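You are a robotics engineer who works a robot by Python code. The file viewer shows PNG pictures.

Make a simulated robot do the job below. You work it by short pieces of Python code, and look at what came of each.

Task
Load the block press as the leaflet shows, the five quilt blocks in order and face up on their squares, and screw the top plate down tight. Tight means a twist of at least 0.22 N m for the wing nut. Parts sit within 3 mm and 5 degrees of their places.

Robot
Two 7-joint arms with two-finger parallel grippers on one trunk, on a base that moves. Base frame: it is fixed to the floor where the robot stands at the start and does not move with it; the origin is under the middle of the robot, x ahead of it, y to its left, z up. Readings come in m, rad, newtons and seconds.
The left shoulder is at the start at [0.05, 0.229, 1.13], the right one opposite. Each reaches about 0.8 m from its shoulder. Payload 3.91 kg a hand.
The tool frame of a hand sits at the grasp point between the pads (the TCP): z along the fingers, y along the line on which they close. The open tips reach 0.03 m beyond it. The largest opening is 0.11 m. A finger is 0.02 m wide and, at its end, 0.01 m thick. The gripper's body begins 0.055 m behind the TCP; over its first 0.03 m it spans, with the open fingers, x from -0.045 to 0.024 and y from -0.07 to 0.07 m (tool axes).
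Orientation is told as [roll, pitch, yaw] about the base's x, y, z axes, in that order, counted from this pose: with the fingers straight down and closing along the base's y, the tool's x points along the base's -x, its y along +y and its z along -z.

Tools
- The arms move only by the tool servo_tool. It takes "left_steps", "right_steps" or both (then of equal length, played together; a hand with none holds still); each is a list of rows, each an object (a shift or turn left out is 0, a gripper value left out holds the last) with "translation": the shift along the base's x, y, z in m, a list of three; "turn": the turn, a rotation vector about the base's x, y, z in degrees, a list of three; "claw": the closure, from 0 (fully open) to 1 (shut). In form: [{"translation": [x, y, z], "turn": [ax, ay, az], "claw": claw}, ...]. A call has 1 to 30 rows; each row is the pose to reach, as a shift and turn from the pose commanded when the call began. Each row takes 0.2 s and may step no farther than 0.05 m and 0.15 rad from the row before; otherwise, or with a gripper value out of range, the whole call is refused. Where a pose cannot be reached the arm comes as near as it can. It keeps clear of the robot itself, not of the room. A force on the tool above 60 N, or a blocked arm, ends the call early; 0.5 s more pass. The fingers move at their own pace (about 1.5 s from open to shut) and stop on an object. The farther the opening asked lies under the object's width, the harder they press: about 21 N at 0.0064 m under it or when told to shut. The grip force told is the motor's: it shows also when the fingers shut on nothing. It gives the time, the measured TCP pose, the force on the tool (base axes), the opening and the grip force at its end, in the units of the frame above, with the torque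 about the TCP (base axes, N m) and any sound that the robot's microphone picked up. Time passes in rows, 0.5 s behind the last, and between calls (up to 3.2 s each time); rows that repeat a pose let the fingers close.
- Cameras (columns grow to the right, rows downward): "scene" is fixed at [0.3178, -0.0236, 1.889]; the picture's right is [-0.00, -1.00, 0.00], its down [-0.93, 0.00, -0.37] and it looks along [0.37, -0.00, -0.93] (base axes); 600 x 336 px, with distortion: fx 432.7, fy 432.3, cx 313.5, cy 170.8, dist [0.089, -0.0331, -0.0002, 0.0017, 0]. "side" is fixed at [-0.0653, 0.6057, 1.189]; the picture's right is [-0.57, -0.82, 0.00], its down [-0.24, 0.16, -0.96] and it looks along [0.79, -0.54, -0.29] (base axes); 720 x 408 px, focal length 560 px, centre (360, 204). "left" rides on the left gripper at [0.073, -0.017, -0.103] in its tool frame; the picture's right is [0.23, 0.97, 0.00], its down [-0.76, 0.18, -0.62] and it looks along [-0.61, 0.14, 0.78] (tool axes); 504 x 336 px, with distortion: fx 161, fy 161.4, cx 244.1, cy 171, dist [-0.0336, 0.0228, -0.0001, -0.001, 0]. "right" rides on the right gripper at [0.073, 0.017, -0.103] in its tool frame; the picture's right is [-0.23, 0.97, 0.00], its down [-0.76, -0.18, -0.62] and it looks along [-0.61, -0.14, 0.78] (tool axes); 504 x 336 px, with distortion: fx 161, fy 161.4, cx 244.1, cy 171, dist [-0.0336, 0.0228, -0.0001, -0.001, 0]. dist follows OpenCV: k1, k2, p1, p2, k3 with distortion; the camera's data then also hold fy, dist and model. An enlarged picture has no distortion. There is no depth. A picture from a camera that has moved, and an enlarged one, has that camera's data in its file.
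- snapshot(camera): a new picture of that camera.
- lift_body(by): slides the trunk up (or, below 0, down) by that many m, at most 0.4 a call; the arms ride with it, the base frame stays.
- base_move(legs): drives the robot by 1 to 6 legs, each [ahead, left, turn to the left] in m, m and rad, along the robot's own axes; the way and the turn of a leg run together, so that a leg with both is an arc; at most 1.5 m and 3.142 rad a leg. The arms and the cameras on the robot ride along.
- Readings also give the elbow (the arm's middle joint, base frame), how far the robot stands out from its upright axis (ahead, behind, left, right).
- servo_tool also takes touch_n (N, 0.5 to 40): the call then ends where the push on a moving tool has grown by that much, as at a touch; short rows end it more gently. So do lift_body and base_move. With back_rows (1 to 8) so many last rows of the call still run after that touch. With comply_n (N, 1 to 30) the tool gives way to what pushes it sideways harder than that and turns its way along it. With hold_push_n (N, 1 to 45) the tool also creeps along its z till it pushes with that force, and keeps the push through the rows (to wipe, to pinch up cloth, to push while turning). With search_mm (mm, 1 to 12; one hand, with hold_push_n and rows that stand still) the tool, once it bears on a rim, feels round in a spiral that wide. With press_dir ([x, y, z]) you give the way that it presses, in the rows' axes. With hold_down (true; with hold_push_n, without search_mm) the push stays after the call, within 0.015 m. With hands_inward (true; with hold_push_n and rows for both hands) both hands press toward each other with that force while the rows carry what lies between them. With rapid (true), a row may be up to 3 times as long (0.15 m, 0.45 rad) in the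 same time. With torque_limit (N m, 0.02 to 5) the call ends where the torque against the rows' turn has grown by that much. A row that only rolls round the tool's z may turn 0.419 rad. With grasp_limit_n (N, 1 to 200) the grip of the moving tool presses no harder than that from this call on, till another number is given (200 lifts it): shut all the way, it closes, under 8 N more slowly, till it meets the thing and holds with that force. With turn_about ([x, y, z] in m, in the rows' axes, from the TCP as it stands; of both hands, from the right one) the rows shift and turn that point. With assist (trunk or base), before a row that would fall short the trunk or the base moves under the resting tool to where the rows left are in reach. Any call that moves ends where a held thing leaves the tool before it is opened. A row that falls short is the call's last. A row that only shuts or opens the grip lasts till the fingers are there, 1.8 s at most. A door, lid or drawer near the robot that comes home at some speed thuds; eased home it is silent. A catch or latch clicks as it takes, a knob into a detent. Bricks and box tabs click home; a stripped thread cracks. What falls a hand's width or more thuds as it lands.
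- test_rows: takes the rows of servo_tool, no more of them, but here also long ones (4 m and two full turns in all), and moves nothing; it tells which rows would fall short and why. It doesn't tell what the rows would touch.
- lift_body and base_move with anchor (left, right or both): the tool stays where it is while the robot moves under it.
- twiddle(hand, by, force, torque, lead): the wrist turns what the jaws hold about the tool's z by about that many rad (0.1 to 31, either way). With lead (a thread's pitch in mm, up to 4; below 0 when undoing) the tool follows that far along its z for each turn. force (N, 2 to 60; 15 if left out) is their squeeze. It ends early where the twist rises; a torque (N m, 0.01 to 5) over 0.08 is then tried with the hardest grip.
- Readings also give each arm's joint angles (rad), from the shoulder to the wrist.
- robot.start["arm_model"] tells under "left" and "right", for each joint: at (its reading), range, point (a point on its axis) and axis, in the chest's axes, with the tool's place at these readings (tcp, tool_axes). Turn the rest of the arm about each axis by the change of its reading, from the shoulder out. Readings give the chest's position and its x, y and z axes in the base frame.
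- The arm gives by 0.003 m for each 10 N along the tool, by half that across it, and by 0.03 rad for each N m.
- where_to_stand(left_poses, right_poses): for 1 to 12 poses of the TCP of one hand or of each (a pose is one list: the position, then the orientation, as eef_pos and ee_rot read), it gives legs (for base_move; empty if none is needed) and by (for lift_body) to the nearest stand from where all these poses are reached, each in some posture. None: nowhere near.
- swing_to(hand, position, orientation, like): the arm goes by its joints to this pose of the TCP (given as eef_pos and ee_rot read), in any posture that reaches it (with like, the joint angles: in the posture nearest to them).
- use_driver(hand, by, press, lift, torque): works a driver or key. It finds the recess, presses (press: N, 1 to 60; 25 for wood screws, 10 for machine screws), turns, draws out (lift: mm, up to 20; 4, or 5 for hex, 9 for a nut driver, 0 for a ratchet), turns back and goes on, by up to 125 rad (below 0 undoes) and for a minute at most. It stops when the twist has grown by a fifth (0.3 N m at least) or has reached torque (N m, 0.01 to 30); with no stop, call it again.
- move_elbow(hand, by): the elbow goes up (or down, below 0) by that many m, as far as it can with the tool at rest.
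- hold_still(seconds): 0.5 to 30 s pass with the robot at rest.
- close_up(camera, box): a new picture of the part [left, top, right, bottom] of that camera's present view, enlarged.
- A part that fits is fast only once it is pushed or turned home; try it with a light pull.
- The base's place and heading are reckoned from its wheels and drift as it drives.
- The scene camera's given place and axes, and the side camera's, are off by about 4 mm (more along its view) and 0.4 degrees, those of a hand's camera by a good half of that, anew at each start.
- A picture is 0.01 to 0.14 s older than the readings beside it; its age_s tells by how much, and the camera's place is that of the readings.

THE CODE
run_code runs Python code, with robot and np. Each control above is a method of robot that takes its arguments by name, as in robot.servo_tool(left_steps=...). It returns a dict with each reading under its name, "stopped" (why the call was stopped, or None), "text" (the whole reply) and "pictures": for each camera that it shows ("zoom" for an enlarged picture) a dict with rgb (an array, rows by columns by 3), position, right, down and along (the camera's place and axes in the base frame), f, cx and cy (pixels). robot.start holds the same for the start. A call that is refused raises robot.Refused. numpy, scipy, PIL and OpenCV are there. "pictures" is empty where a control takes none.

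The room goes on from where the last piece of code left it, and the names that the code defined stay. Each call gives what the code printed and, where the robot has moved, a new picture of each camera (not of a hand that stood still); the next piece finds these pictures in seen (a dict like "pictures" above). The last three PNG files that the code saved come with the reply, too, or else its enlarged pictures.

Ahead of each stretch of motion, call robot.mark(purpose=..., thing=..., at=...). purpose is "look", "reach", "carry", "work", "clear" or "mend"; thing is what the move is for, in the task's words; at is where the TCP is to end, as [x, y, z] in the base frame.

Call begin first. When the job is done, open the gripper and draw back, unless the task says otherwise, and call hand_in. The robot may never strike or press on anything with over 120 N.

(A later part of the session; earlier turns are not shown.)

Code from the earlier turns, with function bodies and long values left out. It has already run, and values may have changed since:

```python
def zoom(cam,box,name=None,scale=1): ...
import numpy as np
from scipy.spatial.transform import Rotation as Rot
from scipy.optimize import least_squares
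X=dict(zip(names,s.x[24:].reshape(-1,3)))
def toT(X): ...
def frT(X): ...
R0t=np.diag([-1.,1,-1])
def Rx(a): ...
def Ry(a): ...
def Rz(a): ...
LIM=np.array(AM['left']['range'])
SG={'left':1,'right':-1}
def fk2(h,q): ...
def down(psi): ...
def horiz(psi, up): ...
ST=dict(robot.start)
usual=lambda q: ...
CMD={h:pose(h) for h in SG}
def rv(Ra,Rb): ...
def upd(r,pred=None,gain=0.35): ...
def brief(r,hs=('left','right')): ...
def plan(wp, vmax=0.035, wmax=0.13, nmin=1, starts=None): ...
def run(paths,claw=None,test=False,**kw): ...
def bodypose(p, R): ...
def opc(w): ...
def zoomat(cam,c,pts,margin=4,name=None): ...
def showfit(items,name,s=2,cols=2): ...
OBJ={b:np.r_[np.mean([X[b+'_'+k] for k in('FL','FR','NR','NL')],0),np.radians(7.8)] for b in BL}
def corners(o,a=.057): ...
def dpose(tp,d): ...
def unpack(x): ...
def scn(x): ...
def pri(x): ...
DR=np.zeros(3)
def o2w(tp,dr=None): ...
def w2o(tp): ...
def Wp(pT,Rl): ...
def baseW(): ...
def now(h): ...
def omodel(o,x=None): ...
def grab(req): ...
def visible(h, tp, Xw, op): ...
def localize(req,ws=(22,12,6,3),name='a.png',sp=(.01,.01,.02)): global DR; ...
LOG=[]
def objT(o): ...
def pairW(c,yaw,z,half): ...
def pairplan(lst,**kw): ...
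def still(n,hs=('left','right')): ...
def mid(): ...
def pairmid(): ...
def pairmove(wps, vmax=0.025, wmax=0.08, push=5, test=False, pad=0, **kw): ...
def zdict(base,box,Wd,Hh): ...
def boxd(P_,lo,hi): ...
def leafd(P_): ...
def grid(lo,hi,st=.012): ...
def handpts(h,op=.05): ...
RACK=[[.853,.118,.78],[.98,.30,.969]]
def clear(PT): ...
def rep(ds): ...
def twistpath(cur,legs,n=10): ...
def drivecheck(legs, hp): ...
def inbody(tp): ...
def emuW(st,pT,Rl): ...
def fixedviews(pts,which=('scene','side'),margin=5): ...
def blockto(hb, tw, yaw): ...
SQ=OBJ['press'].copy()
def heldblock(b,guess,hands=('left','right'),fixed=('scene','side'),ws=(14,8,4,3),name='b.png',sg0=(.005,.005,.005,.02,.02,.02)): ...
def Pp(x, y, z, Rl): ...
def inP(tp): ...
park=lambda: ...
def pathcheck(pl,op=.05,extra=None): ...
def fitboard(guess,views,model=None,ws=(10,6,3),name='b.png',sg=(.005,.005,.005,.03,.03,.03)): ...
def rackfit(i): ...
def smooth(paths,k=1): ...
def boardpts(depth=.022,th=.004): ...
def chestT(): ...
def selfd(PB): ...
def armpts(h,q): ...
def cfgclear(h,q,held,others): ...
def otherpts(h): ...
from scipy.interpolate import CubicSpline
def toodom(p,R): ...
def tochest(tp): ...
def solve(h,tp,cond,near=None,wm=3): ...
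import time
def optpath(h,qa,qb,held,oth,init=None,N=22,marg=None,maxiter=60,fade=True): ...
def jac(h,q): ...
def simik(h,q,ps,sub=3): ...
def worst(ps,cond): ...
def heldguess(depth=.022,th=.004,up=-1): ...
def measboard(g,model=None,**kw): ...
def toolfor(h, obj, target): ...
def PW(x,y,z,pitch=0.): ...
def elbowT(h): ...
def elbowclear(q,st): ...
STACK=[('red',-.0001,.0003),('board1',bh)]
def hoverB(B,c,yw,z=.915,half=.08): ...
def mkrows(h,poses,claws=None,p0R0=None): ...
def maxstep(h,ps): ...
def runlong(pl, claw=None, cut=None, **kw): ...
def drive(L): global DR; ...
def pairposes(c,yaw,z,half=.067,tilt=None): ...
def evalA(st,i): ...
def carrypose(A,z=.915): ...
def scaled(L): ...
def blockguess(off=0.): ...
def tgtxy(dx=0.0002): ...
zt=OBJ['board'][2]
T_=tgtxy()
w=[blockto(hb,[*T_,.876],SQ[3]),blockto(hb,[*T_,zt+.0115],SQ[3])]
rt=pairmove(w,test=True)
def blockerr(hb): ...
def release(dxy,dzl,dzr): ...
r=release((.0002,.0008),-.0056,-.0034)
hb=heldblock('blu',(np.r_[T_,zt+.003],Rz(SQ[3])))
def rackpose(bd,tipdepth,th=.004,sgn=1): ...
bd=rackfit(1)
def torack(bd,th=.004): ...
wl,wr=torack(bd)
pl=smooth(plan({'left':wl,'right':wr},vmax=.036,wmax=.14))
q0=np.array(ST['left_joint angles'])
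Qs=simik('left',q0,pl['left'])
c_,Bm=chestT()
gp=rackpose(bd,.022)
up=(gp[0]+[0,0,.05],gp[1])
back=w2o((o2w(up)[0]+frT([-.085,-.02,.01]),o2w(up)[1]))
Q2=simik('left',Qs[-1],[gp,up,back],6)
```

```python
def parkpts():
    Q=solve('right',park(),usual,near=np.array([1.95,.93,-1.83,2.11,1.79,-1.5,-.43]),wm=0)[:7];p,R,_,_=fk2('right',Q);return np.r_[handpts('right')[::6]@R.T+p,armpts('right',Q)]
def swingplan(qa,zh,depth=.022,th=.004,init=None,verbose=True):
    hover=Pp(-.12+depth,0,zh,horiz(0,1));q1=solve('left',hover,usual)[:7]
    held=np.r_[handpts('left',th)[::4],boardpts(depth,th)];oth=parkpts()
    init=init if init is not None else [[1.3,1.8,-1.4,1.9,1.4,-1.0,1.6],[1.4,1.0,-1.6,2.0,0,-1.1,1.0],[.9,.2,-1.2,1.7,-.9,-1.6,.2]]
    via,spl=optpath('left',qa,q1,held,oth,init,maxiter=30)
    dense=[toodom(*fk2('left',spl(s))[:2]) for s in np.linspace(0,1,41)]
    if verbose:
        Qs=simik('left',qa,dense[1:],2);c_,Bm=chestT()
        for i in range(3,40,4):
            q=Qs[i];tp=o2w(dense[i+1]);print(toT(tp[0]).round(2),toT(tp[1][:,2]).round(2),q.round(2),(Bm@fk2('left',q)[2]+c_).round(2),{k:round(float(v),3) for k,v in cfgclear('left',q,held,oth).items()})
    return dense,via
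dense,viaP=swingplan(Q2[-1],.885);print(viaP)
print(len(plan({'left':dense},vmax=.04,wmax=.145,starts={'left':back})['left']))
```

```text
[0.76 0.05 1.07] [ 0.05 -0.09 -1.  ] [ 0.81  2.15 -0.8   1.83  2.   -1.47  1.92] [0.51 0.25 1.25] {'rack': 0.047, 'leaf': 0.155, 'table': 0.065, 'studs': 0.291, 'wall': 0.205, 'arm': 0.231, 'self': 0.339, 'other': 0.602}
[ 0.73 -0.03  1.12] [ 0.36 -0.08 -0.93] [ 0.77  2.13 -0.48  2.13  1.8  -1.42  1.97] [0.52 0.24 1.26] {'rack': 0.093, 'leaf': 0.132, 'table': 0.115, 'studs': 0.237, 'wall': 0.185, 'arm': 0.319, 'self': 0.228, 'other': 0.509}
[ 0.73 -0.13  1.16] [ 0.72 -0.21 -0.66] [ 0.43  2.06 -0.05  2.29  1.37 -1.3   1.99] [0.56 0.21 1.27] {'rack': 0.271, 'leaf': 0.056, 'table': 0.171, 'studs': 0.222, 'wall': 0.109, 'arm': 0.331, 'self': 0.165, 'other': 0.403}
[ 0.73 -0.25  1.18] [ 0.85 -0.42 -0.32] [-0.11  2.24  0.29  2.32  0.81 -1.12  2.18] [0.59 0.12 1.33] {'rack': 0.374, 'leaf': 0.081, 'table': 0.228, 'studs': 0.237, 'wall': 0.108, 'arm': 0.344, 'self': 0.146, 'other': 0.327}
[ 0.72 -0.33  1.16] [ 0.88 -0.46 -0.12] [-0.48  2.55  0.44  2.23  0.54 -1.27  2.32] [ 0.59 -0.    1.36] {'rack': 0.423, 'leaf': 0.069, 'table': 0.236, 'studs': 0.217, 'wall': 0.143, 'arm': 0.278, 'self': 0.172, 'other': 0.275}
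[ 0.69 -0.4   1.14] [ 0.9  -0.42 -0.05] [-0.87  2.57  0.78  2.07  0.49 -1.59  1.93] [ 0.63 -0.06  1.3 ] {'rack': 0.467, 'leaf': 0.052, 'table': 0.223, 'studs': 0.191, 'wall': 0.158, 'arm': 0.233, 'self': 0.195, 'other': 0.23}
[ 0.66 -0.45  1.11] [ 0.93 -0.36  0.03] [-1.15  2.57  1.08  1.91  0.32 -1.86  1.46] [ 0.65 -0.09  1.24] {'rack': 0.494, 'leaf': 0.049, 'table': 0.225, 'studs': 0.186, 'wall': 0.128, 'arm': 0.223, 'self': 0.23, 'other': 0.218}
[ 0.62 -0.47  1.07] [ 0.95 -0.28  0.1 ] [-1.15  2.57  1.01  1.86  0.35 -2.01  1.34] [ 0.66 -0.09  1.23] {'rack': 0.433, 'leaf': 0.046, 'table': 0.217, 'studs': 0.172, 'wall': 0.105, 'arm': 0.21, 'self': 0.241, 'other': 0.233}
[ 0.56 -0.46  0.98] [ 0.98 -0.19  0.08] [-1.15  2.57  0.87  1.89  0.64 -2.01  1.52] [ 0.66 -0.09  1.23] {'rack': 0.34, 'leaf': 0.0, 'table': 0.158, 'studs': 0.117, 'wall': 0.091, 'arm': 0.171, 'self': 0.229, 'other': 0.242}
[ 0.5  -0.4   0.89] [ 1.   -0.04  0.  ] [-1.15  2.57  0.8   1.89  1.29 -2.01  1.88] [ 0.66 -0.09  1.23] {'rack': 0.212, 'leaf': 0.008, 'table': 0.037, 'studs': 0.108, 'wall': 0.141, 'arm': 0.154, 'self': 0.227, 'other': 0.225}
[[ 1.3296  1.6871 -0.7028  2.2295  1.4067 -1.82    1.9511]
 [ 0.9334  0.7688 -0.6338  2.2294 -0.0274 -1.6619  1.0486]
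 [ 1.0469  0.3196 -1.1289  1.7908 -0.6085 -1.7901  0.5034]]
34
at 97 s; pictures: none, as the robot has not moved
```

```python
def jac(h,q):
    s=SG[h];S=np.array([.05,.229*s,0]);R1=Ry(-q[0]);R2=R1@Rx(s*q[1]);R3=R2@Rz(s*q[2]);E=S+R3@[.02,0,-.31];R4=R3@Ry(-q[3]);W_=E+R4@[-.02,0,-.3];R5=R4@Rz(s*q[4]);R6=R5@Ry(-q[5]);R7=R6@Rz(s*q[6]);p=W_+R7@[0,0,-.19]
    ax=np.array([[0,-1.,0],s*R1[:,0],s*R2[:,2],-R3[:,1],s*R4[:,2],-R5[:,1],s*R6[:,2]]);o=np.array([S,S,S,E,W_,W_,W_])
    return p,R7@R0t,np.r_[np.cross(ax,p-o).T,ax.T]
def nullv(h,q): return np.linalg.svd(jac(h,q)[2])[2][-1]
def optpath2(h,qa,qb,held,oth,init,N=24,maxiter=30,wn=25,marg=None):
    marg=marg or dict(rack=.05,leaf=.06,table=.04,studs=.05,wall=.06,arm=.045,self=.06,other=.06)
    K=len(init);ks=np.linspace(0,1,K+2);ss=np.linspace(0,1,N+1);da,db=cfgclear(h,qa,held,oth),cfgclear(h,qb,held,oth)
    mk=lambda x:CubicSpline(ks,np.r_[[qa],x.reshape(K,7),[qb]],bc_type='natural')
    def rs(x):
        Q=mk(x)(ss);F=[fk2(h,q) for q in Q];r=[]
        for i in range(N):
            d=Q[i+1]-Q[i];n=nullv(h,(Q[i]+Q[i+1])/2)
            r+=list((F[i+1][0]-F[i][0])/.035*.8)+list(rv(F[i+1][1],F[i][1])/.13*.8)+list(d/.2*.6)+list(n*(n@d)*wn)
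        for s,q in zip(ss[1:-1],Q[1:-1]):
            d=cfgclear(h,q,held,oth)
            for k in marg: r.append(max(0,min(marg[k],da[k]+s*.25,db[k]+(1-s)*.25)-d[k])*150)
            r+=list(np.maximum(0,.28-np.minimum(q-LIM[:,0],LIM[:,1]-q))*30)+[max(0,.6-abs(q[5]))*10]
        return np.array(r)
    s=least_squares(rs,np.array(init).ravel(),max_nfev=maxiter,ftol=1e-3);print('cost',s.cost);return s.x.reshape(K,7),mk(s.x)
def swingplan(qa,zh,depth=.022,th=.004,init=None,verbose=True,up=1):
    hover=Pp(-.12+depth,0,zh,horiz(0,up));q1=solve('left',hover,usual)[:7]
    held=np.r_[handpts('left',th)[::4],boardpts(depth,th)];oth=parkpts()
    via,spl=optpath2('left',qa,q1,held,oth,init)
    dense=[toodom(*fk2('left',spl(s))[:2]) for s in np.linspace(0,1,41)]
    if verbose:
        Qs=simik('left',qa,dense[1:],2);c_,Bm=chestT()
        for i in range(3,40,4):
            q=Qs[i];tp=o2w(dense[i+1]);print(toT(tp[0]).round(2),toT(tp[1][:,2]).round(2),q.round(2),(Bm@fk2('left',q)[2]+c_).round(2),{k:round(float(v),3) for k,v in cfgclear('left',q,held,oth).items()})
    return dense,via
t0=time.time()
dense,viaP=swingplan(Q2[-1],.885,init=[[1.0,1.8,-.9,1.9,1.6,-1.3,1.7],[1.1,1.2,-1.0,2.0,.8,-1.0,1.3],[1.0,.6,-1.1,1.9,-.2,-1.2,.8],[.7,.15,-1.1,1.7,-1.0,-1.6,.2]]);print(viaP,time.time()-t0)
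print(len(plan({'left':dense},vmax=.04,wmax=.145,starts={'left':back})['left']))
```

```text
cost 48.8612413790696
[0.74 0.06 1.09] [ 0.04 -0.06 -1.  ] [ 0.82  2.19 -0.75  1.87  2.03 -1.54  1.83] [0.5  0.25 1.26] {'rack': 0.057, 'leaf': 0.188, 'table': 0.09, 'studs': 0.301, 'wall': 0.221, 'arm': 0.248, 'self': 0.318, 'other': 0.588}
[ 0.69 -0.03  1.12] [ 0.23 -0.09 -0.97] [ 0.82  2.14 -0.48  2.15  1.94 -1.51  1.76] [0.51 0.25 1.26] {'rack': 0.116, 'leaf': 0.172, 'table': 0.114, 'studs': 0.239, 'wall': 0.229, 'arm': 0.328, 'self': 0.219, 'other': 0.488}
[ 0.71 -0.13  1.14] [ 0.46 -0.38 -0.8 ] [ 0.75  1.92 -0.28  2.24  1.66 -1.3   1.58] [0.57 0.23 1.22] {'rack': 0.292, 'leaf': 0.058, 'table': 0.142, 'studs': 0.153, 'wall': 0.162, 'arm': 0.318, 'self': 0.195, 'other': 0.426}
[ 0.75 -0.23  1.15] [ 0.57 -0.67 -0.47] [ 0.57  1.59 -0.18  2.23  1.1  -1.03  1.36] [0.62 0.19 1.15] {'rack': 0.319, 'leaf': 0.082, 'table': 0.181, 'studs': 0.184, 'wall': 0.124, 'arm': 0.23, 'self': 0.189, 'other': 0.409}
[ 0.74 -0.31  1.1 ] [ 0.62 -0.77 -0.13] [ 0.5   1.18 -0.38  2.24  0.28 -0.9   1.19] [0.64 0.12 1.03] {'rack': 0.329, 'leaf': 0.063, 'table': 0.179, 'studs': 0.168, 'wall': 0.159, 'arm': 0.159, 'self': 0.193, 'other': 0.367}
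[ 0.69 -0.39  1.06] [ 0.67 -0.73  0.16] [ 0.47  0.73 -0.63  2.14 -0.55 -0.93  1.05] [0.61 0.03 0.93] {'rack': 0.407, 'leaf': 0.076, 'table': 0.134, 'studs': 0.097, 'wall': 0.207, 'arm': 0.089, 'self': 0.176, 'other': 0.268}
[ 0.61 -0.46  1.04] [ 0.75 -0.56  0.35] [ 0.56  0.32 -0.89  1.85 -1.15 -1.16  0.9 ] [ 0.55 -0.08  0.89] {'rack': 0.538, 'leaf': 0.122, 'table': 0.098, 'studs': 0.082, 'wall': 0.193, 'arm': 0.047, 'self': 0.184, 'other': 0.159}
[ 0.53 -0.5   1.04] [ 0.82 -0.38  0.43] [ 0.61  0.   -1.03  1.56 -1.45 -1.44  0.65] [ 0.48 -0.15  0.89] {'rack': 0.633, 'leaf': 0.189, 'table': 0.094, 'studs': 0.05, 'wall': 0.166, 'arm': 0.046, 'self': 0.175, 'other': 0.089}
[ 0.5  -0.47  0.98] [ 0.93 -0.22  0.29] [ 0.51 -0.12 -1.05  1.47 -1.51 -1.66  0.26] [ 0.44 -0.16  0.87] {'rack': 0.58, 'leaf': 0.184, 'table': 0.059, 'studs': 0.077, 'wall': 0.186, 'arm': 0.037, 'self': 0.155, 'other': 0.057}
[ 0.5  -0.4   0.89] [ 1.   -0.04  0.  ] [ 0.31 -0.12 -0.99  1.5  -1.43 -1.85 -0.2 ] [ 0.4  -0.11  0.85] {'rack': 0.468, 'leaf': 0.148, 'table': 0.011, 'studs': 0.027, 'wall': 0.273, 'arm': 0.033, 'self': 0.112, 'other': 0.064}
[[ 0.834   2.1247 -0.4813  2.1471  1.9367 -1.5233  1.7634]
 [ 0.6219  1.5874 -0.235   2.2331  1.103  -1.0348  1.3597]
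 [ 0.4851  0.7455 -0.6499  2.1375 -0.5558 -0.9397  1.0684]
 [ 0.6005 -0.0041 -1.0184  1.5639 -1.4615 -1.4202  0.6449]] 7.782673120498657
40
at 97 s; pictures: none, as the robot has not moved
```

```python
robot.mark(purpose='clear',thing='blue star quilt block',at=list(map(float,Pp(.076,0,.884,down(180))[0])))
Ro=Rz(SQ[3]-DR[2])
r=run({h:[(CMD[h][0]+Ro@[s*.002,0,.002],CMD[h][1]),(CMD[h][0]+Ro@[s*.005,0,.006],CMD[h][1])] for h,s in SG.items()})
r=upd(robot.lift_body(by=0.035));brief(r)
def torack(bd,th=.004,first=True):
    Ro=Rz(SQ[3]-DR[2]);(tl,Rl),(tr,Rr)=CMD['left'],CMD['right']
    hov=rackpose(bd,-.022,th);hT=toT(o2w(hov)[0])
    wl=[(tl+Ro@[.004,0,.006],Rl),Pp(.076,0,.89,down(184)),Pp(.076,.05,.935,down(205)),Wp([.68,-.17,1.0],down(270)),Wp([.73,.02,1.03],down(340)),Wp([hT[0]-.03,.18,1.04],down(430)),hov]
    wr=[(tr+Ro@[-.004,0,.006],Rr),Pp(-.076,0,.89,down(0)),Pp(-.13,-.01,.935,down(8)),park(),park(),park(),park()]
    return (wl,wr) if first else (wl[1:],wr[1:])
park=lambda:bodypose(np.array([.38,-.20,1.02]),down(90))
wl,wr=torack(bd,first=False)
def two(wl,wr,k,claw2,vmax=.04,wmax=.146):
    pa=smooth(plan({'left':wl[:k],'right':wr[:k]},vmax=vmax,wmax=wmax));pathcheck(pa);rt=run(pa,test=True);assert 'every row' in rt['text']
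    r=run(pa);assert not r['stopped'],r['text']
    pb=smooth(plan({'left':wl[k:]},vmax=vmax,wmax=wmax));pathcheck(pb);rt=run(pb,test=True);assert 'every row' in rt['text']
    print(len(pa['left']),len(pb['left']))
    return run(pb,claw={'left':claw2})
robot.mark(purpose='reach',thing='second board',at=list(map(float,rackpose(bd,.022)[0])))
r=two(wl,wr,3,opc(.016));brief(r);print(elbowT('left'))
hb=heldblock('blu',(np.r_[T_,zt+.003],Rz(SQ[3])),hands=None);blockerr(hb)
```

```text
t 98.8 stopped: None | base [0.1756, -0.0848, -0.743] chest z 1.17
  left T [ 0.6598 -0.408   0.8755] rot [-0.002, -0.011, -3.053] F [-0.9, 0.9, -0.7] Tq [-0.04, -0.01, -0.02] op 0.0493 0.1 q [1.117, 0.504, -1.129, 1.264, 1.143, -1.644, -1.655]
  right T [ 0.5121 -0.4064  0.8807] rot [-0.002, -0.017, 0.095] F [0.4, 0.1, 0.0] Tq [0.02, 0.01, -0.03] op 0.0497 0.2 q [1.511, -0.052, -1.822, 1.241, 1.585, -1.304, 0.466]
left {'rack': 0.264, 'leaf': 0.108, 'table': 0.072, 'studs': 0.024, 'wall': 0.259}
right {'rack': 0.539, 'leaf': 0.284, 'table': 0.075, 'studs': 0.031, 'wall': 0.165}
test: every row is in reach
left {'rack': 0.021, 'leaf': 0.17, 'table': 0.191, 'studs': 0.194, 'wall': 0.088}
test: every row is in reach
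15 25
t 107.8 stopped: None | base [0.1756, -0.0848, -0.743] chest z 1.1686
  left T [0.8816 0.2096 1.021 ] rot [-0.001, 0.005, 1.704] F [0.5, -0.4, 0.3] Tq [0.03, -0.02, -0.01] op 0.0165 0.1 q [0.654, 1.824, -0.899, 0.969, 1.868, -1.499, 1.653]
  right T [ 0.2519 -0.5265  1.0194] rot [0.001, -0.001, 0.823] F [-0.2, 0.6, 0.1] Tq [-0.01, 0.03, -0.03] op 0.0497 0.1 q [1.815, 0.922, -1.712, 2.103, 1.728, -1.541, -0.394]
   ["left joints allow a turn about the tool's z of: [4.538, -1.396]"]
[0.5866 0.2179 1.225 ]
fit: [(104, 104, 0.17), (94, 98, 0.12)]
block [ 0.5941 -0.408   0.8097] rpy [-0.08 -0.01 -2.39] sd [0.03 0.04 0.03] hands [0. 0. 0. 0. 0. 0. 0. 0. 0. 0. 0. 0.]
block in press axes [ 0.0001 -0.0002  0.8097] yaw -0.31
at 108 s; pictures: scene, right, left, side, b.png
```

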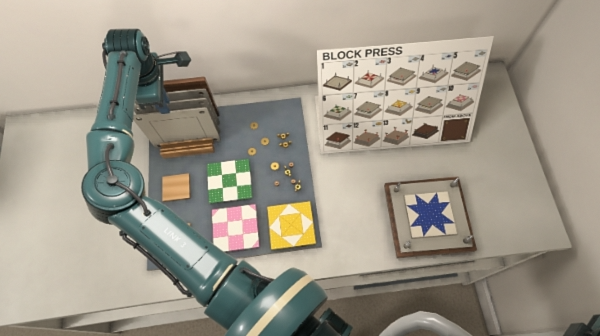

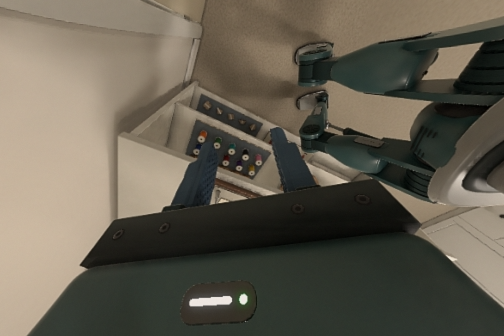

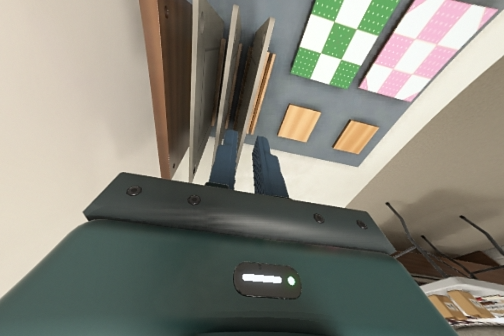

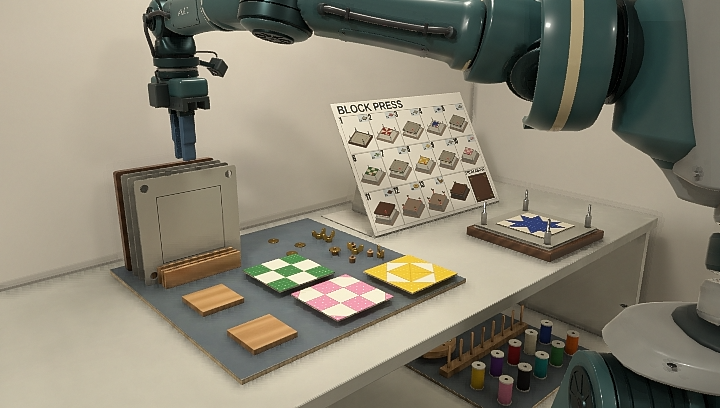

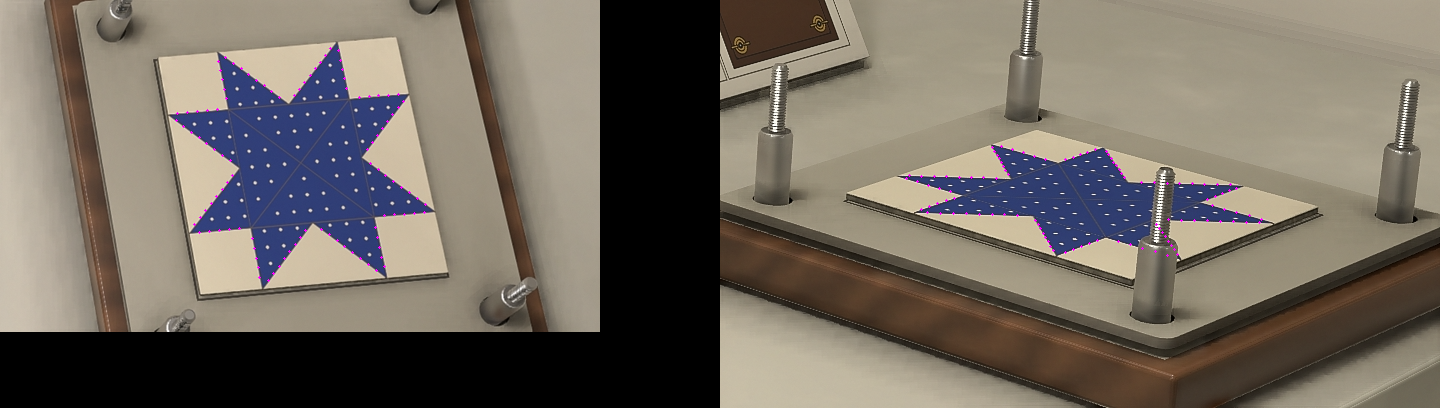

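```python
def takeboard(bd,marks,name,depth=.022,th=.004,zput=.83,lift=.045):
    LOG.append(localize({'left':marks},ws=(14,8,4,3),sp=(.002,.002,.004)))
    g=rackpose(bd,depth,th);print(toT(o2w(CMD['left'])[0]),toT(o2w(g)[0]))
    r=run(plan({'left':[rackpose(bd,-.004,th),g]},vmax=.012),touch_n=6);brief(r,['left']);assert not r['stopped']
    r=run({'left':[CMD['left']]},claw={'left':1.0});brief(r,['left'])
    robot.mark(purpose='carry',thing=name,at=list(map(float,Pp(-.12+depth,0,zput,horiz(0,1))[0])))
    t,R=CMD['left'];r=run(plan({'left':[(t+[0,0,lift],R)]},vmax=.016),touch_n=12);brief(r,['left']);return r
r=takeboard(bd,[['grn'],['pnk']],'second board',zput=.826)
def clear(PT):
    st=[toT(X['st_'+k]) for k in('FL','FR','NL','NR')]
    return dict(rack=boxd(PT,*RACK).min(),leaf=leafd(PT).min(),table=min(boxd(PT,[.468,-.75,.75],[1.05,.7,.781]).min(),boxd(PT,[.55,-.12,.75],[1.0,.32,.803]).min()),studs=min(boxd(PT,[s[0]-.006,s[1]-.006,.8],[s[0]+.006,s[1]+.006,.856]).min() for s in st),wall=min(1.045-PT[:,0].max(),PT[:,1].min()+.775))
def mkswing(zh,depth=.022,th=.004,init=None,pull=.07):
    q0=np.array(ST['left_joint angles']);t,R=o2w(CMD['left']);back=w2o((t+frT([-pull,-.03,.012]),R));qa=simik('left',q0,[back],6)[-1]
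    return swingplan(qa,zh,depth,th,init)+(back,)
RACK=[[.907,.118,.78],[.98,.30,.969]]
dense,viaP,back=mkswing(.88,init=viaP)
```

```text
fit: [(86, 86, 0.25), (72, 90, 0.57)]
drift step mm/mrad [-1.  -0.1 -0.3] hand [array([-0.1, -0. ,  0.1, -0.1, -0.2, -0.2])] base [  0.1675  -0.109  -50.18  ]
[0.8859 0.2103 1.021 ] [0.8866 0.2093 0.9758]
t 110.2 stopped: None | base [0.1756, -0.0848, -0.743] chest z 1.1686
  left T [0.8841 0.2071 0.974 ] rot [-0.001, -0.006, 1.702] F [0.2, 0.0, -0.4] Tq [0.0, 0.02, 0.0] op 0.0165 0.0 q [0.656, 1.785, -1.023, 0.977, 1.909, -1.379, 1.656]
   ["left joints allow a turn about the tool's z of: [4.538, -1.396]"]
t 111.0 stopped: None | base [0.1756, -0.0848, -0.743] chest z 1.1686
  left T [0.8837 0.2071 0.9738] rot [0.003, -0.006, 1.703] F [0.1, 0.9, -0.7] Tq [0.01, 0.06, -0.02] op 0.0034 21.3 q [0.656, 1.784, -1.021, 0.976, 1.909, -1.382, 1.656]
   ["left joints allow a turn about the tool's z of: [4.538, -1.396]"]
t 113.3 stopped: None | base [0.1756, -0.0848, -0.743] chest z 1.1686
  left T [0.8831 0.2065 1.0195] rot [0.001, -0.006, 1.703] F [0.5, -0.3, -1.1] Tq [-0.02, -0.01, 0.03] op 0.0034 21.5 q [0.653, 1.812, -0.885, 0.967, 1.847, -1.506, 1.662]
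   ["left joints allow a turn about the tool's z of: [4.538, -1.396]"]
cost 39.66470039240212
[0.78 0.03 1.11] [ 0.16 -0.07 -0.98] [ 0.77  2.1  -0.73  1.84  1.9  -1.42  1.84] [0.53 0.24 1.28] {'rack': 0.05, 'leaf': 0.141, 'table': 0.087, 'studs': 0.294, 'wall': 0.184, 'arm': 0.23, 'self': 0.33, 'other': 0.605}
[ 0.73 -0.06  1.15] [ 0.38 -0.16 -0.91] [ 0.76  2.05 -0.44  2.12  1.77 -1.4   1.76] [0.54 0.24 1.28] {'rack': 0.159, 'leaf': 0.121, 'table': 0.129, 'studs': 0.227, 'wall': 0.164, 'arm': 0.319, 'self': 0.233, 'other': 0.486}
[ 0.73 -0.14  1.17] [ 0.51 -0.37 -0.77] [ 0.66  1.89 -0.25  2.23  1.55 -1.27  1.57] [0.58 0.22 1.25] {'rack': 0.318, 'leaf': 0.058, 'table': 0.169, 'studs': 0.177, 'wall': 0.14, 'arm': 0.346, 'self': 0.192, 'other': 0.426}
[ 0.75 -0.22  1.15] [ 0.57 -0.61 -0.55] [ 0.49  1.64 -0.18  2.24  1.12 -1.05  1.35] [0.62 0.19 1.19] {'rack': 0.346, 'leaf': 0.073, 'table': 0.173, 'studs': 0.178, 'wall': 0.122, 'arm': 0.304, 'self': 0.191, 'other': 0.415}
[ 0.75 -0.29  1.11] [ 0.59 -0.77 -0.24] [ 0.4   1.28 -0.32  2.23  0.42 -0.84  1.14] [0.64 0.15 1.09] {'rack': 0.356, 'leaf': 0.063, 'table': 0.168, 'studs': 0.177, 'wall': 0.156, 'arm': 0.226, 'self': 0.2, 'other': 0.384}
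[ 0.7  -0.36  1.06] [ 0.6  -0.8   0.02] [ 0.34  0.88 -0.52  2.16 -0.34 -0.78  0.96] [0.61 0.08 0.98] {'rack': 0.394, 'leaf': 0.061, 'table': 0.139, 'studs': 0.1, 'wall': 0.206, 'arm': 0.117, 'self': 0.171, 'other': 0.306}
[ 0.64 -0.42  1.01] [ 0.74 -0.66  0.14] [ 0.37  0.46 -0.75  1.95 -0.93 -1.01  0.79] [ 0.55 -0.01  0.91] {'rack': 0.509, 'leaf': 0.065, 'table': 0.079, 'studs': 0.062, 'wall': 0.2, 'arm': 0.047, 'self': 0.173, 'other': 0.22}
[ 0.57 -0.46  0.99] [ 0.88 -0.44  0.18] [ 0.41  0.13 -0.92  1.71 -1.29 -1.35  0.57] [ 0.48 -0.09  0.89] {'rack': 0.6, 'leaf': 0.106, 'table': 0.058, 'studs': 0.055, 'wall': 0.184, 'arm': 0.048, 'self': 0.163, 'other': 0.149}
[ 0.52 -0.44  0.95] [ 0.96 -0.24  0.12] [ 0.37 -0.05 -0.98  1.52 -1.42 -1.62  0.27] [ 0.43 -0.11  0.88] {'rack': 0.558, 'leaf': 0.133, 'table': 0.038, 'studs': 0.047, 'wall': 0.208, 'arm': 0.05, 'self': 0.146, 'other': 0.093}
[ 0.5  -0.4   0.88] [ 1.   -0.04 -0.  ] [ 0.27 -0.13 -0.97  1.39 -1.44 -1.81 -0.08] [ 0.39 -0.11  0.88] {'rack': 0.489, 'leaf': 0.145, 'table': 0.006, 'studs': 0.022, 'wall': 0.273, 'arm': 0.063, 'self': 0.113, 'other': 0.081}
at 113 s; pictures: scene, left, side, a.png
```

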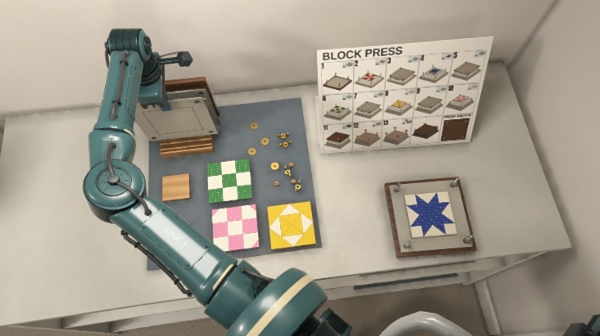

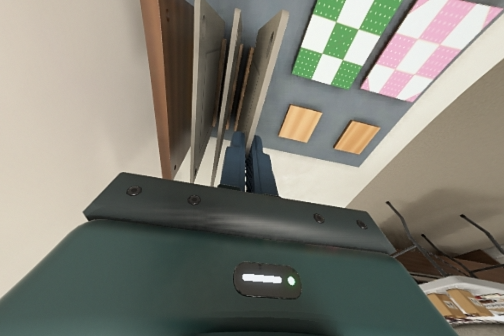

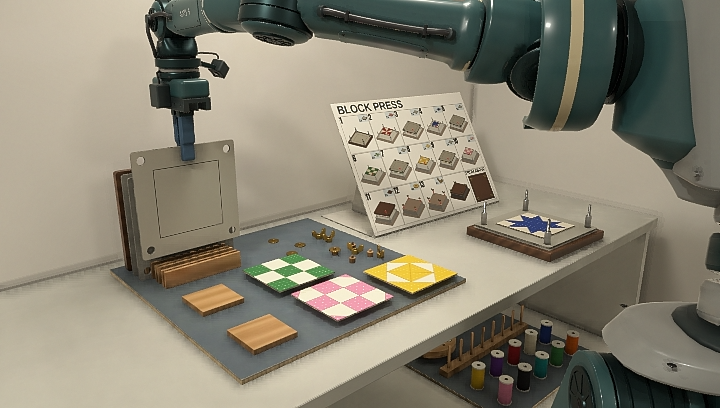

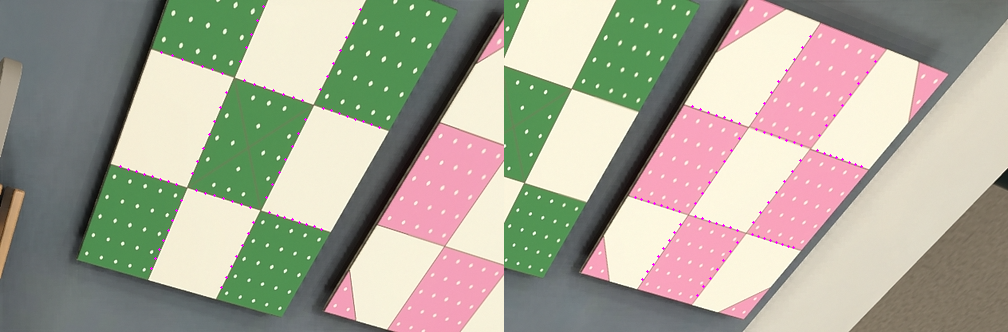

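```python
def doswing(dense,k=22,zend=None,depth=.022):
    full=smooth(plan({'left':dense},vmax=.04,wmax=.14))['left'];co=full[1::2]+[full[-1]]+([Pp(-.12+depth,0,zend,horiz(0,1))] if zend else [])
    rt=run({'left':co},test=True);assert 'every row' in rt['text']
    pa=smooth(plan({'left':dense[:k+1]},vmax=.04,wmax=.14));print(len(pa['left']));rt=run(pa,test=True);assert 'every row' in rt['text']
    qs=simik('left',ST['left_joint angles'],pa['left'],2)[-1]
    r=run(pa);brief(r,['left']);print('sim',qs.round(2),'elbow',elbowT('left'));assert not r['stopped']
    pb=smooth(plan({'left':dense[k+1:]},vmax=.04,wmax=.14));print(len(pb['left']))
    rt=run({'left':pb['left']+([Pp(-.12+depth,0,zend,horiz(0,1))] if zend else [])},test=True)
    Qs=simik('left',ST['left_joint angles'],pb['left'],2);held=np.r_[handpts('left',.004)[::4],boardpts(depth)];oth=otherpts('right')
    ac=min(cfgclear('left',q,held,oth)['arm'] for q in Qs);print('arm clearance',ac,Qs[-1].round(2))
    if 'every row' not in rt['text'] or ac<.025: return pb
    r=run(pb);brief(r,['left']);print('elbow',elbowT('left'))
res_=doswing(dense,zend=.826)
if res_ is None:
    g=heldguess(.024,up=1);bh=measboard(g,ws=(16,10,5,3))
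```

```text
test: every row is in reach
26
test: every row is in reach
t 119.6 stopped: None | base [0.1756, -0.0848, -0.743] chest z 1.1705
  left T [ 0.7221 -0.3268  1.0832] rot [0.503, -1.466, -1.314] F [-0.1, 0.2, -1.2] Tq [0.09, 0.06, 0.01] op 0.0034 21.4 q [0.393, 1.126, -0.476, 2.217, -0.009, -0.785, 1.126]
   ["left joints allow a turn about the tool's z of: [4.712, -3.491]"]
sim [ 0.37  1.1  -0.43  2.21  0.02 -0.78  1.07] elbow [0.6273 0.1215 1.0479]
18
test: every row is in reach
arm clearance 0.04394231525140599 [ 0.31 -0.1  -1.03  1.38 -1.37 -1.87 -0.06]
t 123.7 stopped: None | base [0.1756, -0.0848, -0.743] chest z 1.1704
  left T [ 0.4904 -0.4029  0.8801] rot [1.574, 0.0, -1.478] F [0.3, 0.5, -0.7] Tq [-0.02, 0.05, -0.02] op 0.0034 20.9 q [0.351, -0.075, -1.082, 1.384, -1.318, -1.909, -0.051]
   ["left joints allow a turn about the tool's z of: [2.967, -0.349]"]
elbow [ 0.4112 -0.1127  0.8835]
fit: [(191, 192, 0.16), (70, 73, 0.22)]
board in press axes [-0.0014 -0.001   0.8831] rpy [0.15 0.17 0.08]
at 124 s; pictures: scene, left, side, b.png
```

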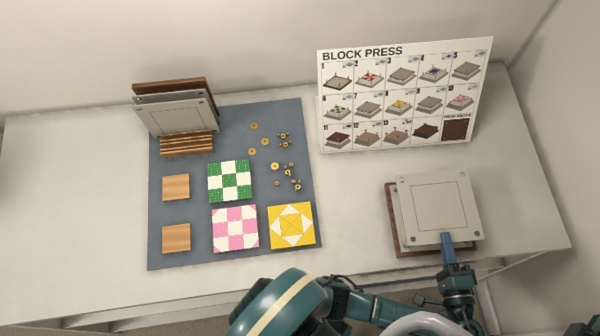

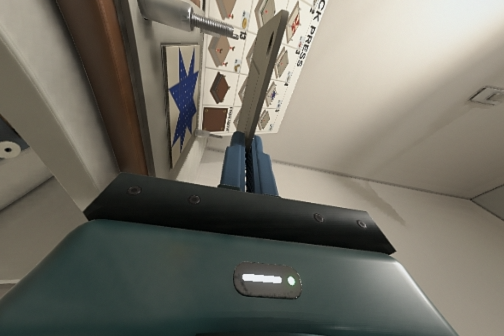

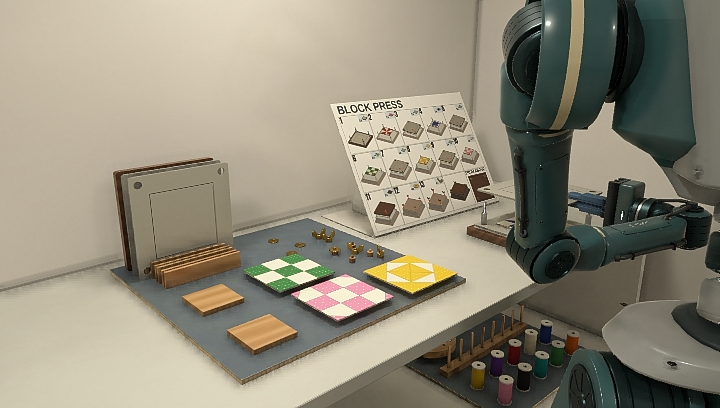

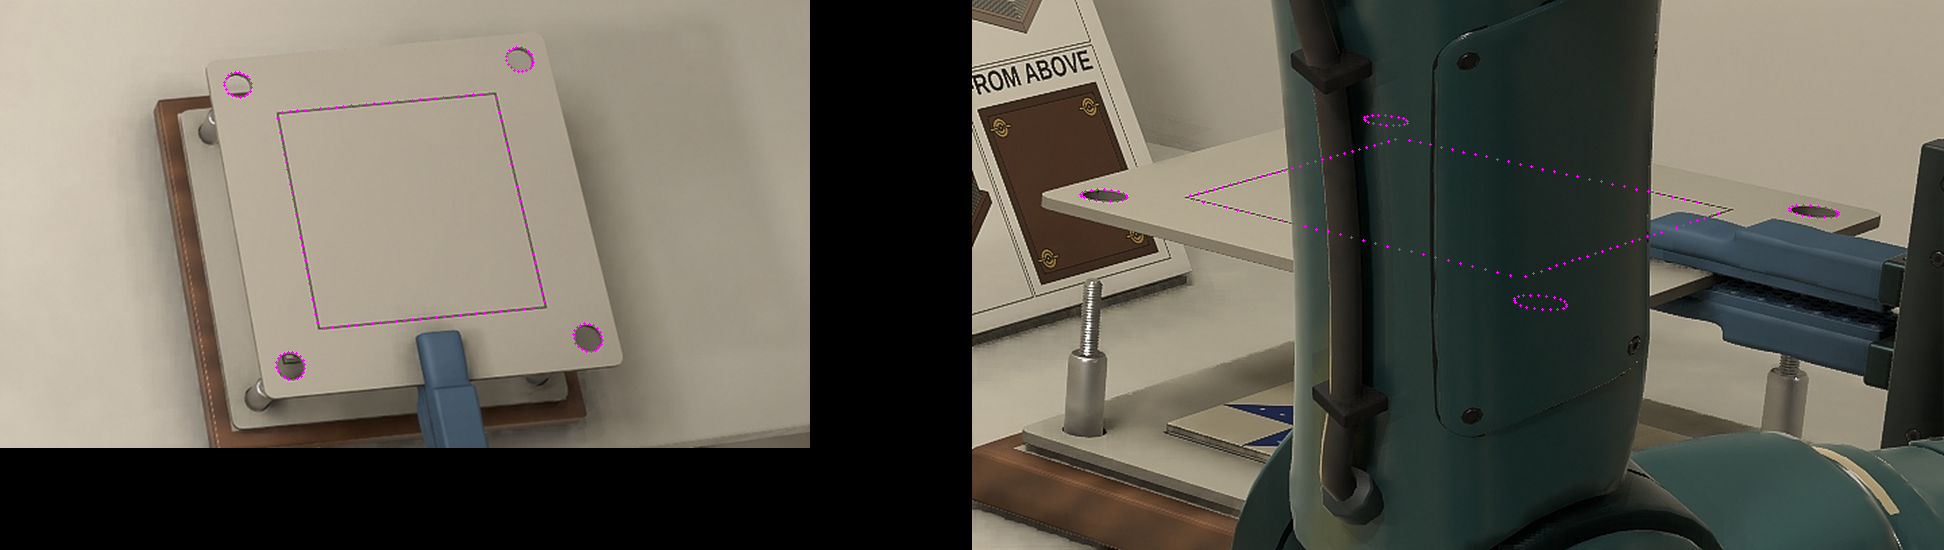

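```python
def lowerto(bh,z,x=-.0002,pitch=.4,touch=4,v=.008,mid=None,model=None,up=1):
    tg=toolfor('left',bh,PW(x,0,z,pitch));w=[tg] if mid is None else [toolfor('left',bh,PW(x,0,mid,pitch)),tg]
    pl=plan({'left':w},vmax=v);rt=run(pl,test=True);assert 'every row' in rt['text']
    t0_,R0_=o2w(CMD['left']);r=run(pl,touch_n=touch);brief(r,['left']);print('elbow',elbowT('left'))
    t1,R1=o2w(CMD['left']);dR=R1@R0_.T
    return measboard((t1+dR@(bh[0]-t0_),dR@bh[1]),model,ws=(10,5,3)),r
bh,r=lowerto(bh,.841,mid=.866)
e_=Rz(SQ[3]).T@(bh[0]-[SQ[0],SQ[1],0])
if not r['stopped'] and np.hypot(*e_[:2])<.0025: bh,r=lowerto(bh,.8256,mid=.8385,v=.004,touch=3)
zoom('left',[150,30,300,190],'a.png',2)
```

```text
test: every row is in reach
t 126.0 stopped: None | base [0.1756, -0.0848, -0.743] chest z 1.1701
  left T [ 0.4928 -0.4032  0.8392] rot [1.563, 0.001, -1.479] F [-0.7, -0.5, -0.5] Tq [0.0, 0.07, -0.01] op 0.0034 21.3 q [0.34, -0.082, -1.096, 1.257, -1.272, -1.89, 0.086]
   ["left joints allow a turn about the tool's z of: [3.142, -0.175]"]
elbow [ 0.4064 -0.1147  0.885 ]
fit: [(182, 189, 0.2), (75, 82, 0.21)]
board in press axes [0.0013 0.0018 0.8408] rpy [0.23 0.78 0.1 ]
test: every row is in reach
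t 127.7 stopped: stopped in row 6 (left hand): the force on the tool changed by as much as was asked; the commanded pose now lies on the row's line, as far along as the tool got | base [0.1756, -0.0848, -0.743] chest z 1.1703
  left T [ 0.4899 -0.4045  0.833 ] rot [1.575, 0.0, -1.479] F [0.6, 0.4, -1.3] Tq [-0.02, 0.05, -0.03] op 0.0034 21.1 q [0.36, -0.089, -1.126, 1.21, -1.244, -1.902, 0.124]
   ["left joints allow a turn about the tool's z of: [3.142, 0.0]", "stopped in row 6 (left hand): the force on the tool changed by as much as was asked; the commanded pose now lies on the row's line, as far along as the tool got"]
elbow [ 0.4084 -0.1219  0.8844]
fit: [(169, 189, 0.2), (72, 82, 0.23)]
board in press axes [-0.0007 -0.0008  0.8339] rpy [0.3  0.31 0.01]
at 128 s; pictures: scene, left, side, b.png, a.png
```

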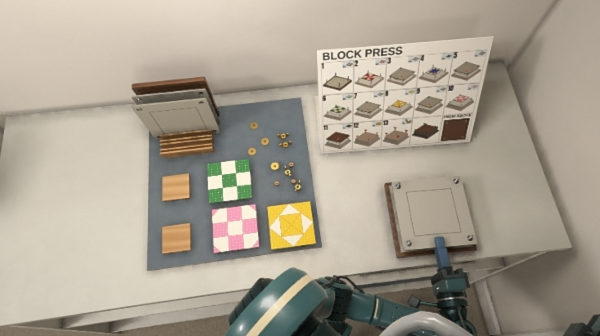

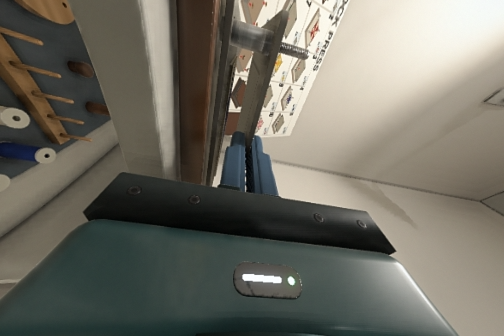

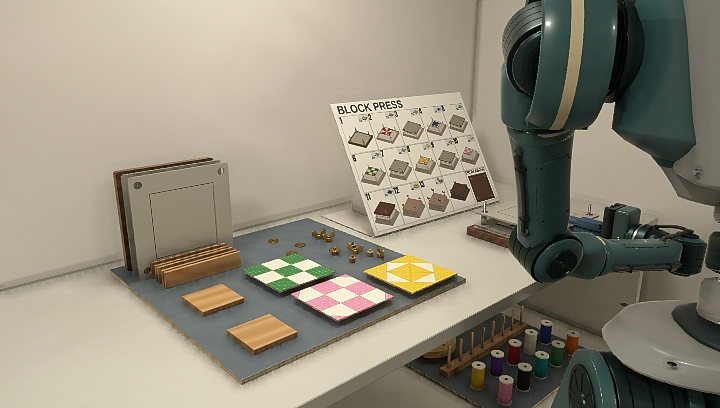

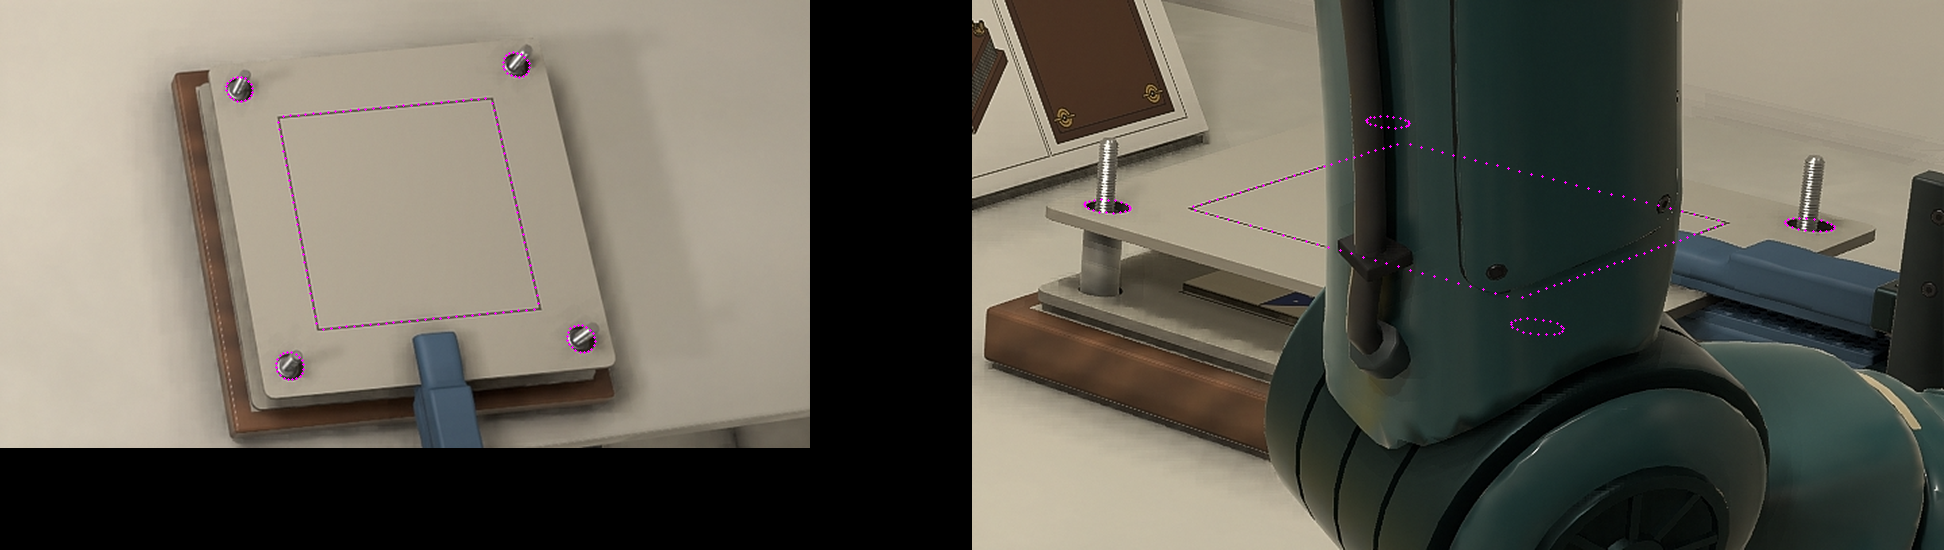

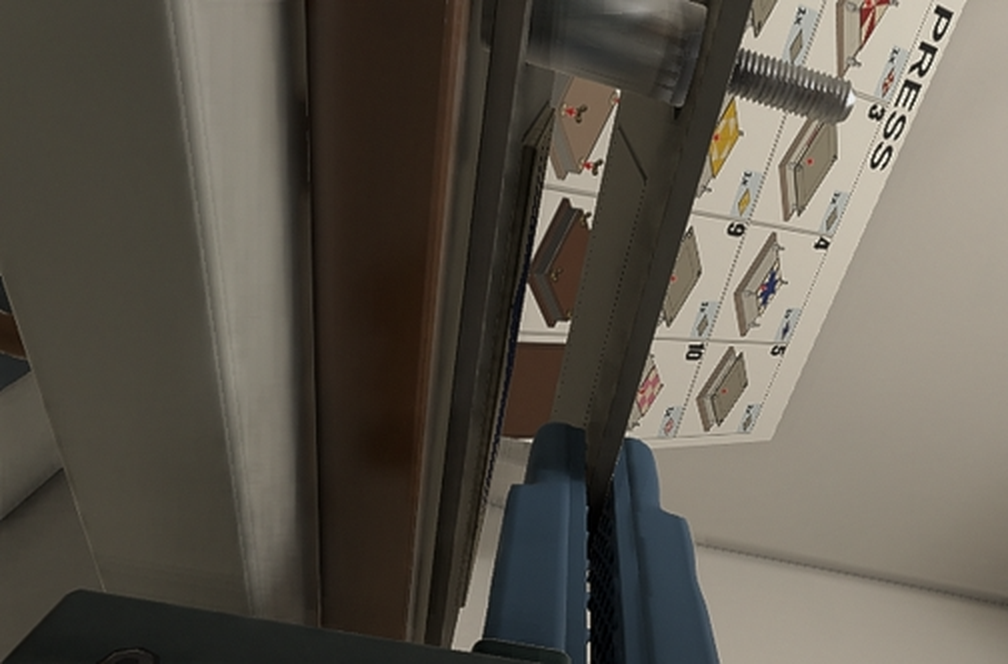

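```python
def nudge(bh,x=-.0002,dz=0.,pitch=None,model=None,gain=1.,rot=True):
    z=bh[0][2]+dz;tw=PW(x,0,z,.3 if pitch is None else pitch);tw=(bh[0]+gain*(tw[0]-bh[0]),tw[1] if rot else bh[1])
    tg=toolfor('left',bh,tw);r=run({'left':[tg]});print('F',r['left_wrist_force'],r['left_wrist_torque'])
    return measboard(tw,model,ws=(8,5,3))
bh=nudge(bh,dz=.0008,rot=False)
e_=Rz(SQ[3]).T@(bh[0]-[SQ[0],SQ[1],0])
if np.hypot(*e_[:2])<.0008:
    r=upd(robot.lift_body(by=float(.8256-bh[0][2]),touch_n=3));brief(r,['left'])
    bh=measboard((np.r_[bh[0][:2],.826],bh[1]),ws=(14,8,5,3))
zoom('left',[150,30,300,190],'a.png',2)
```

```text
F [-0.4, 0.2, -1.8] [-0.01, 0.07, -0.01]
fit: [(178, 191, 0.19), (77, 81, 0.23)]
board in press axes [-0.0006  0.0006  0.8352] rpy [-0.37 -0.   -0.02]
at 128 s; pictures: scene, side, b.png, a.png
```

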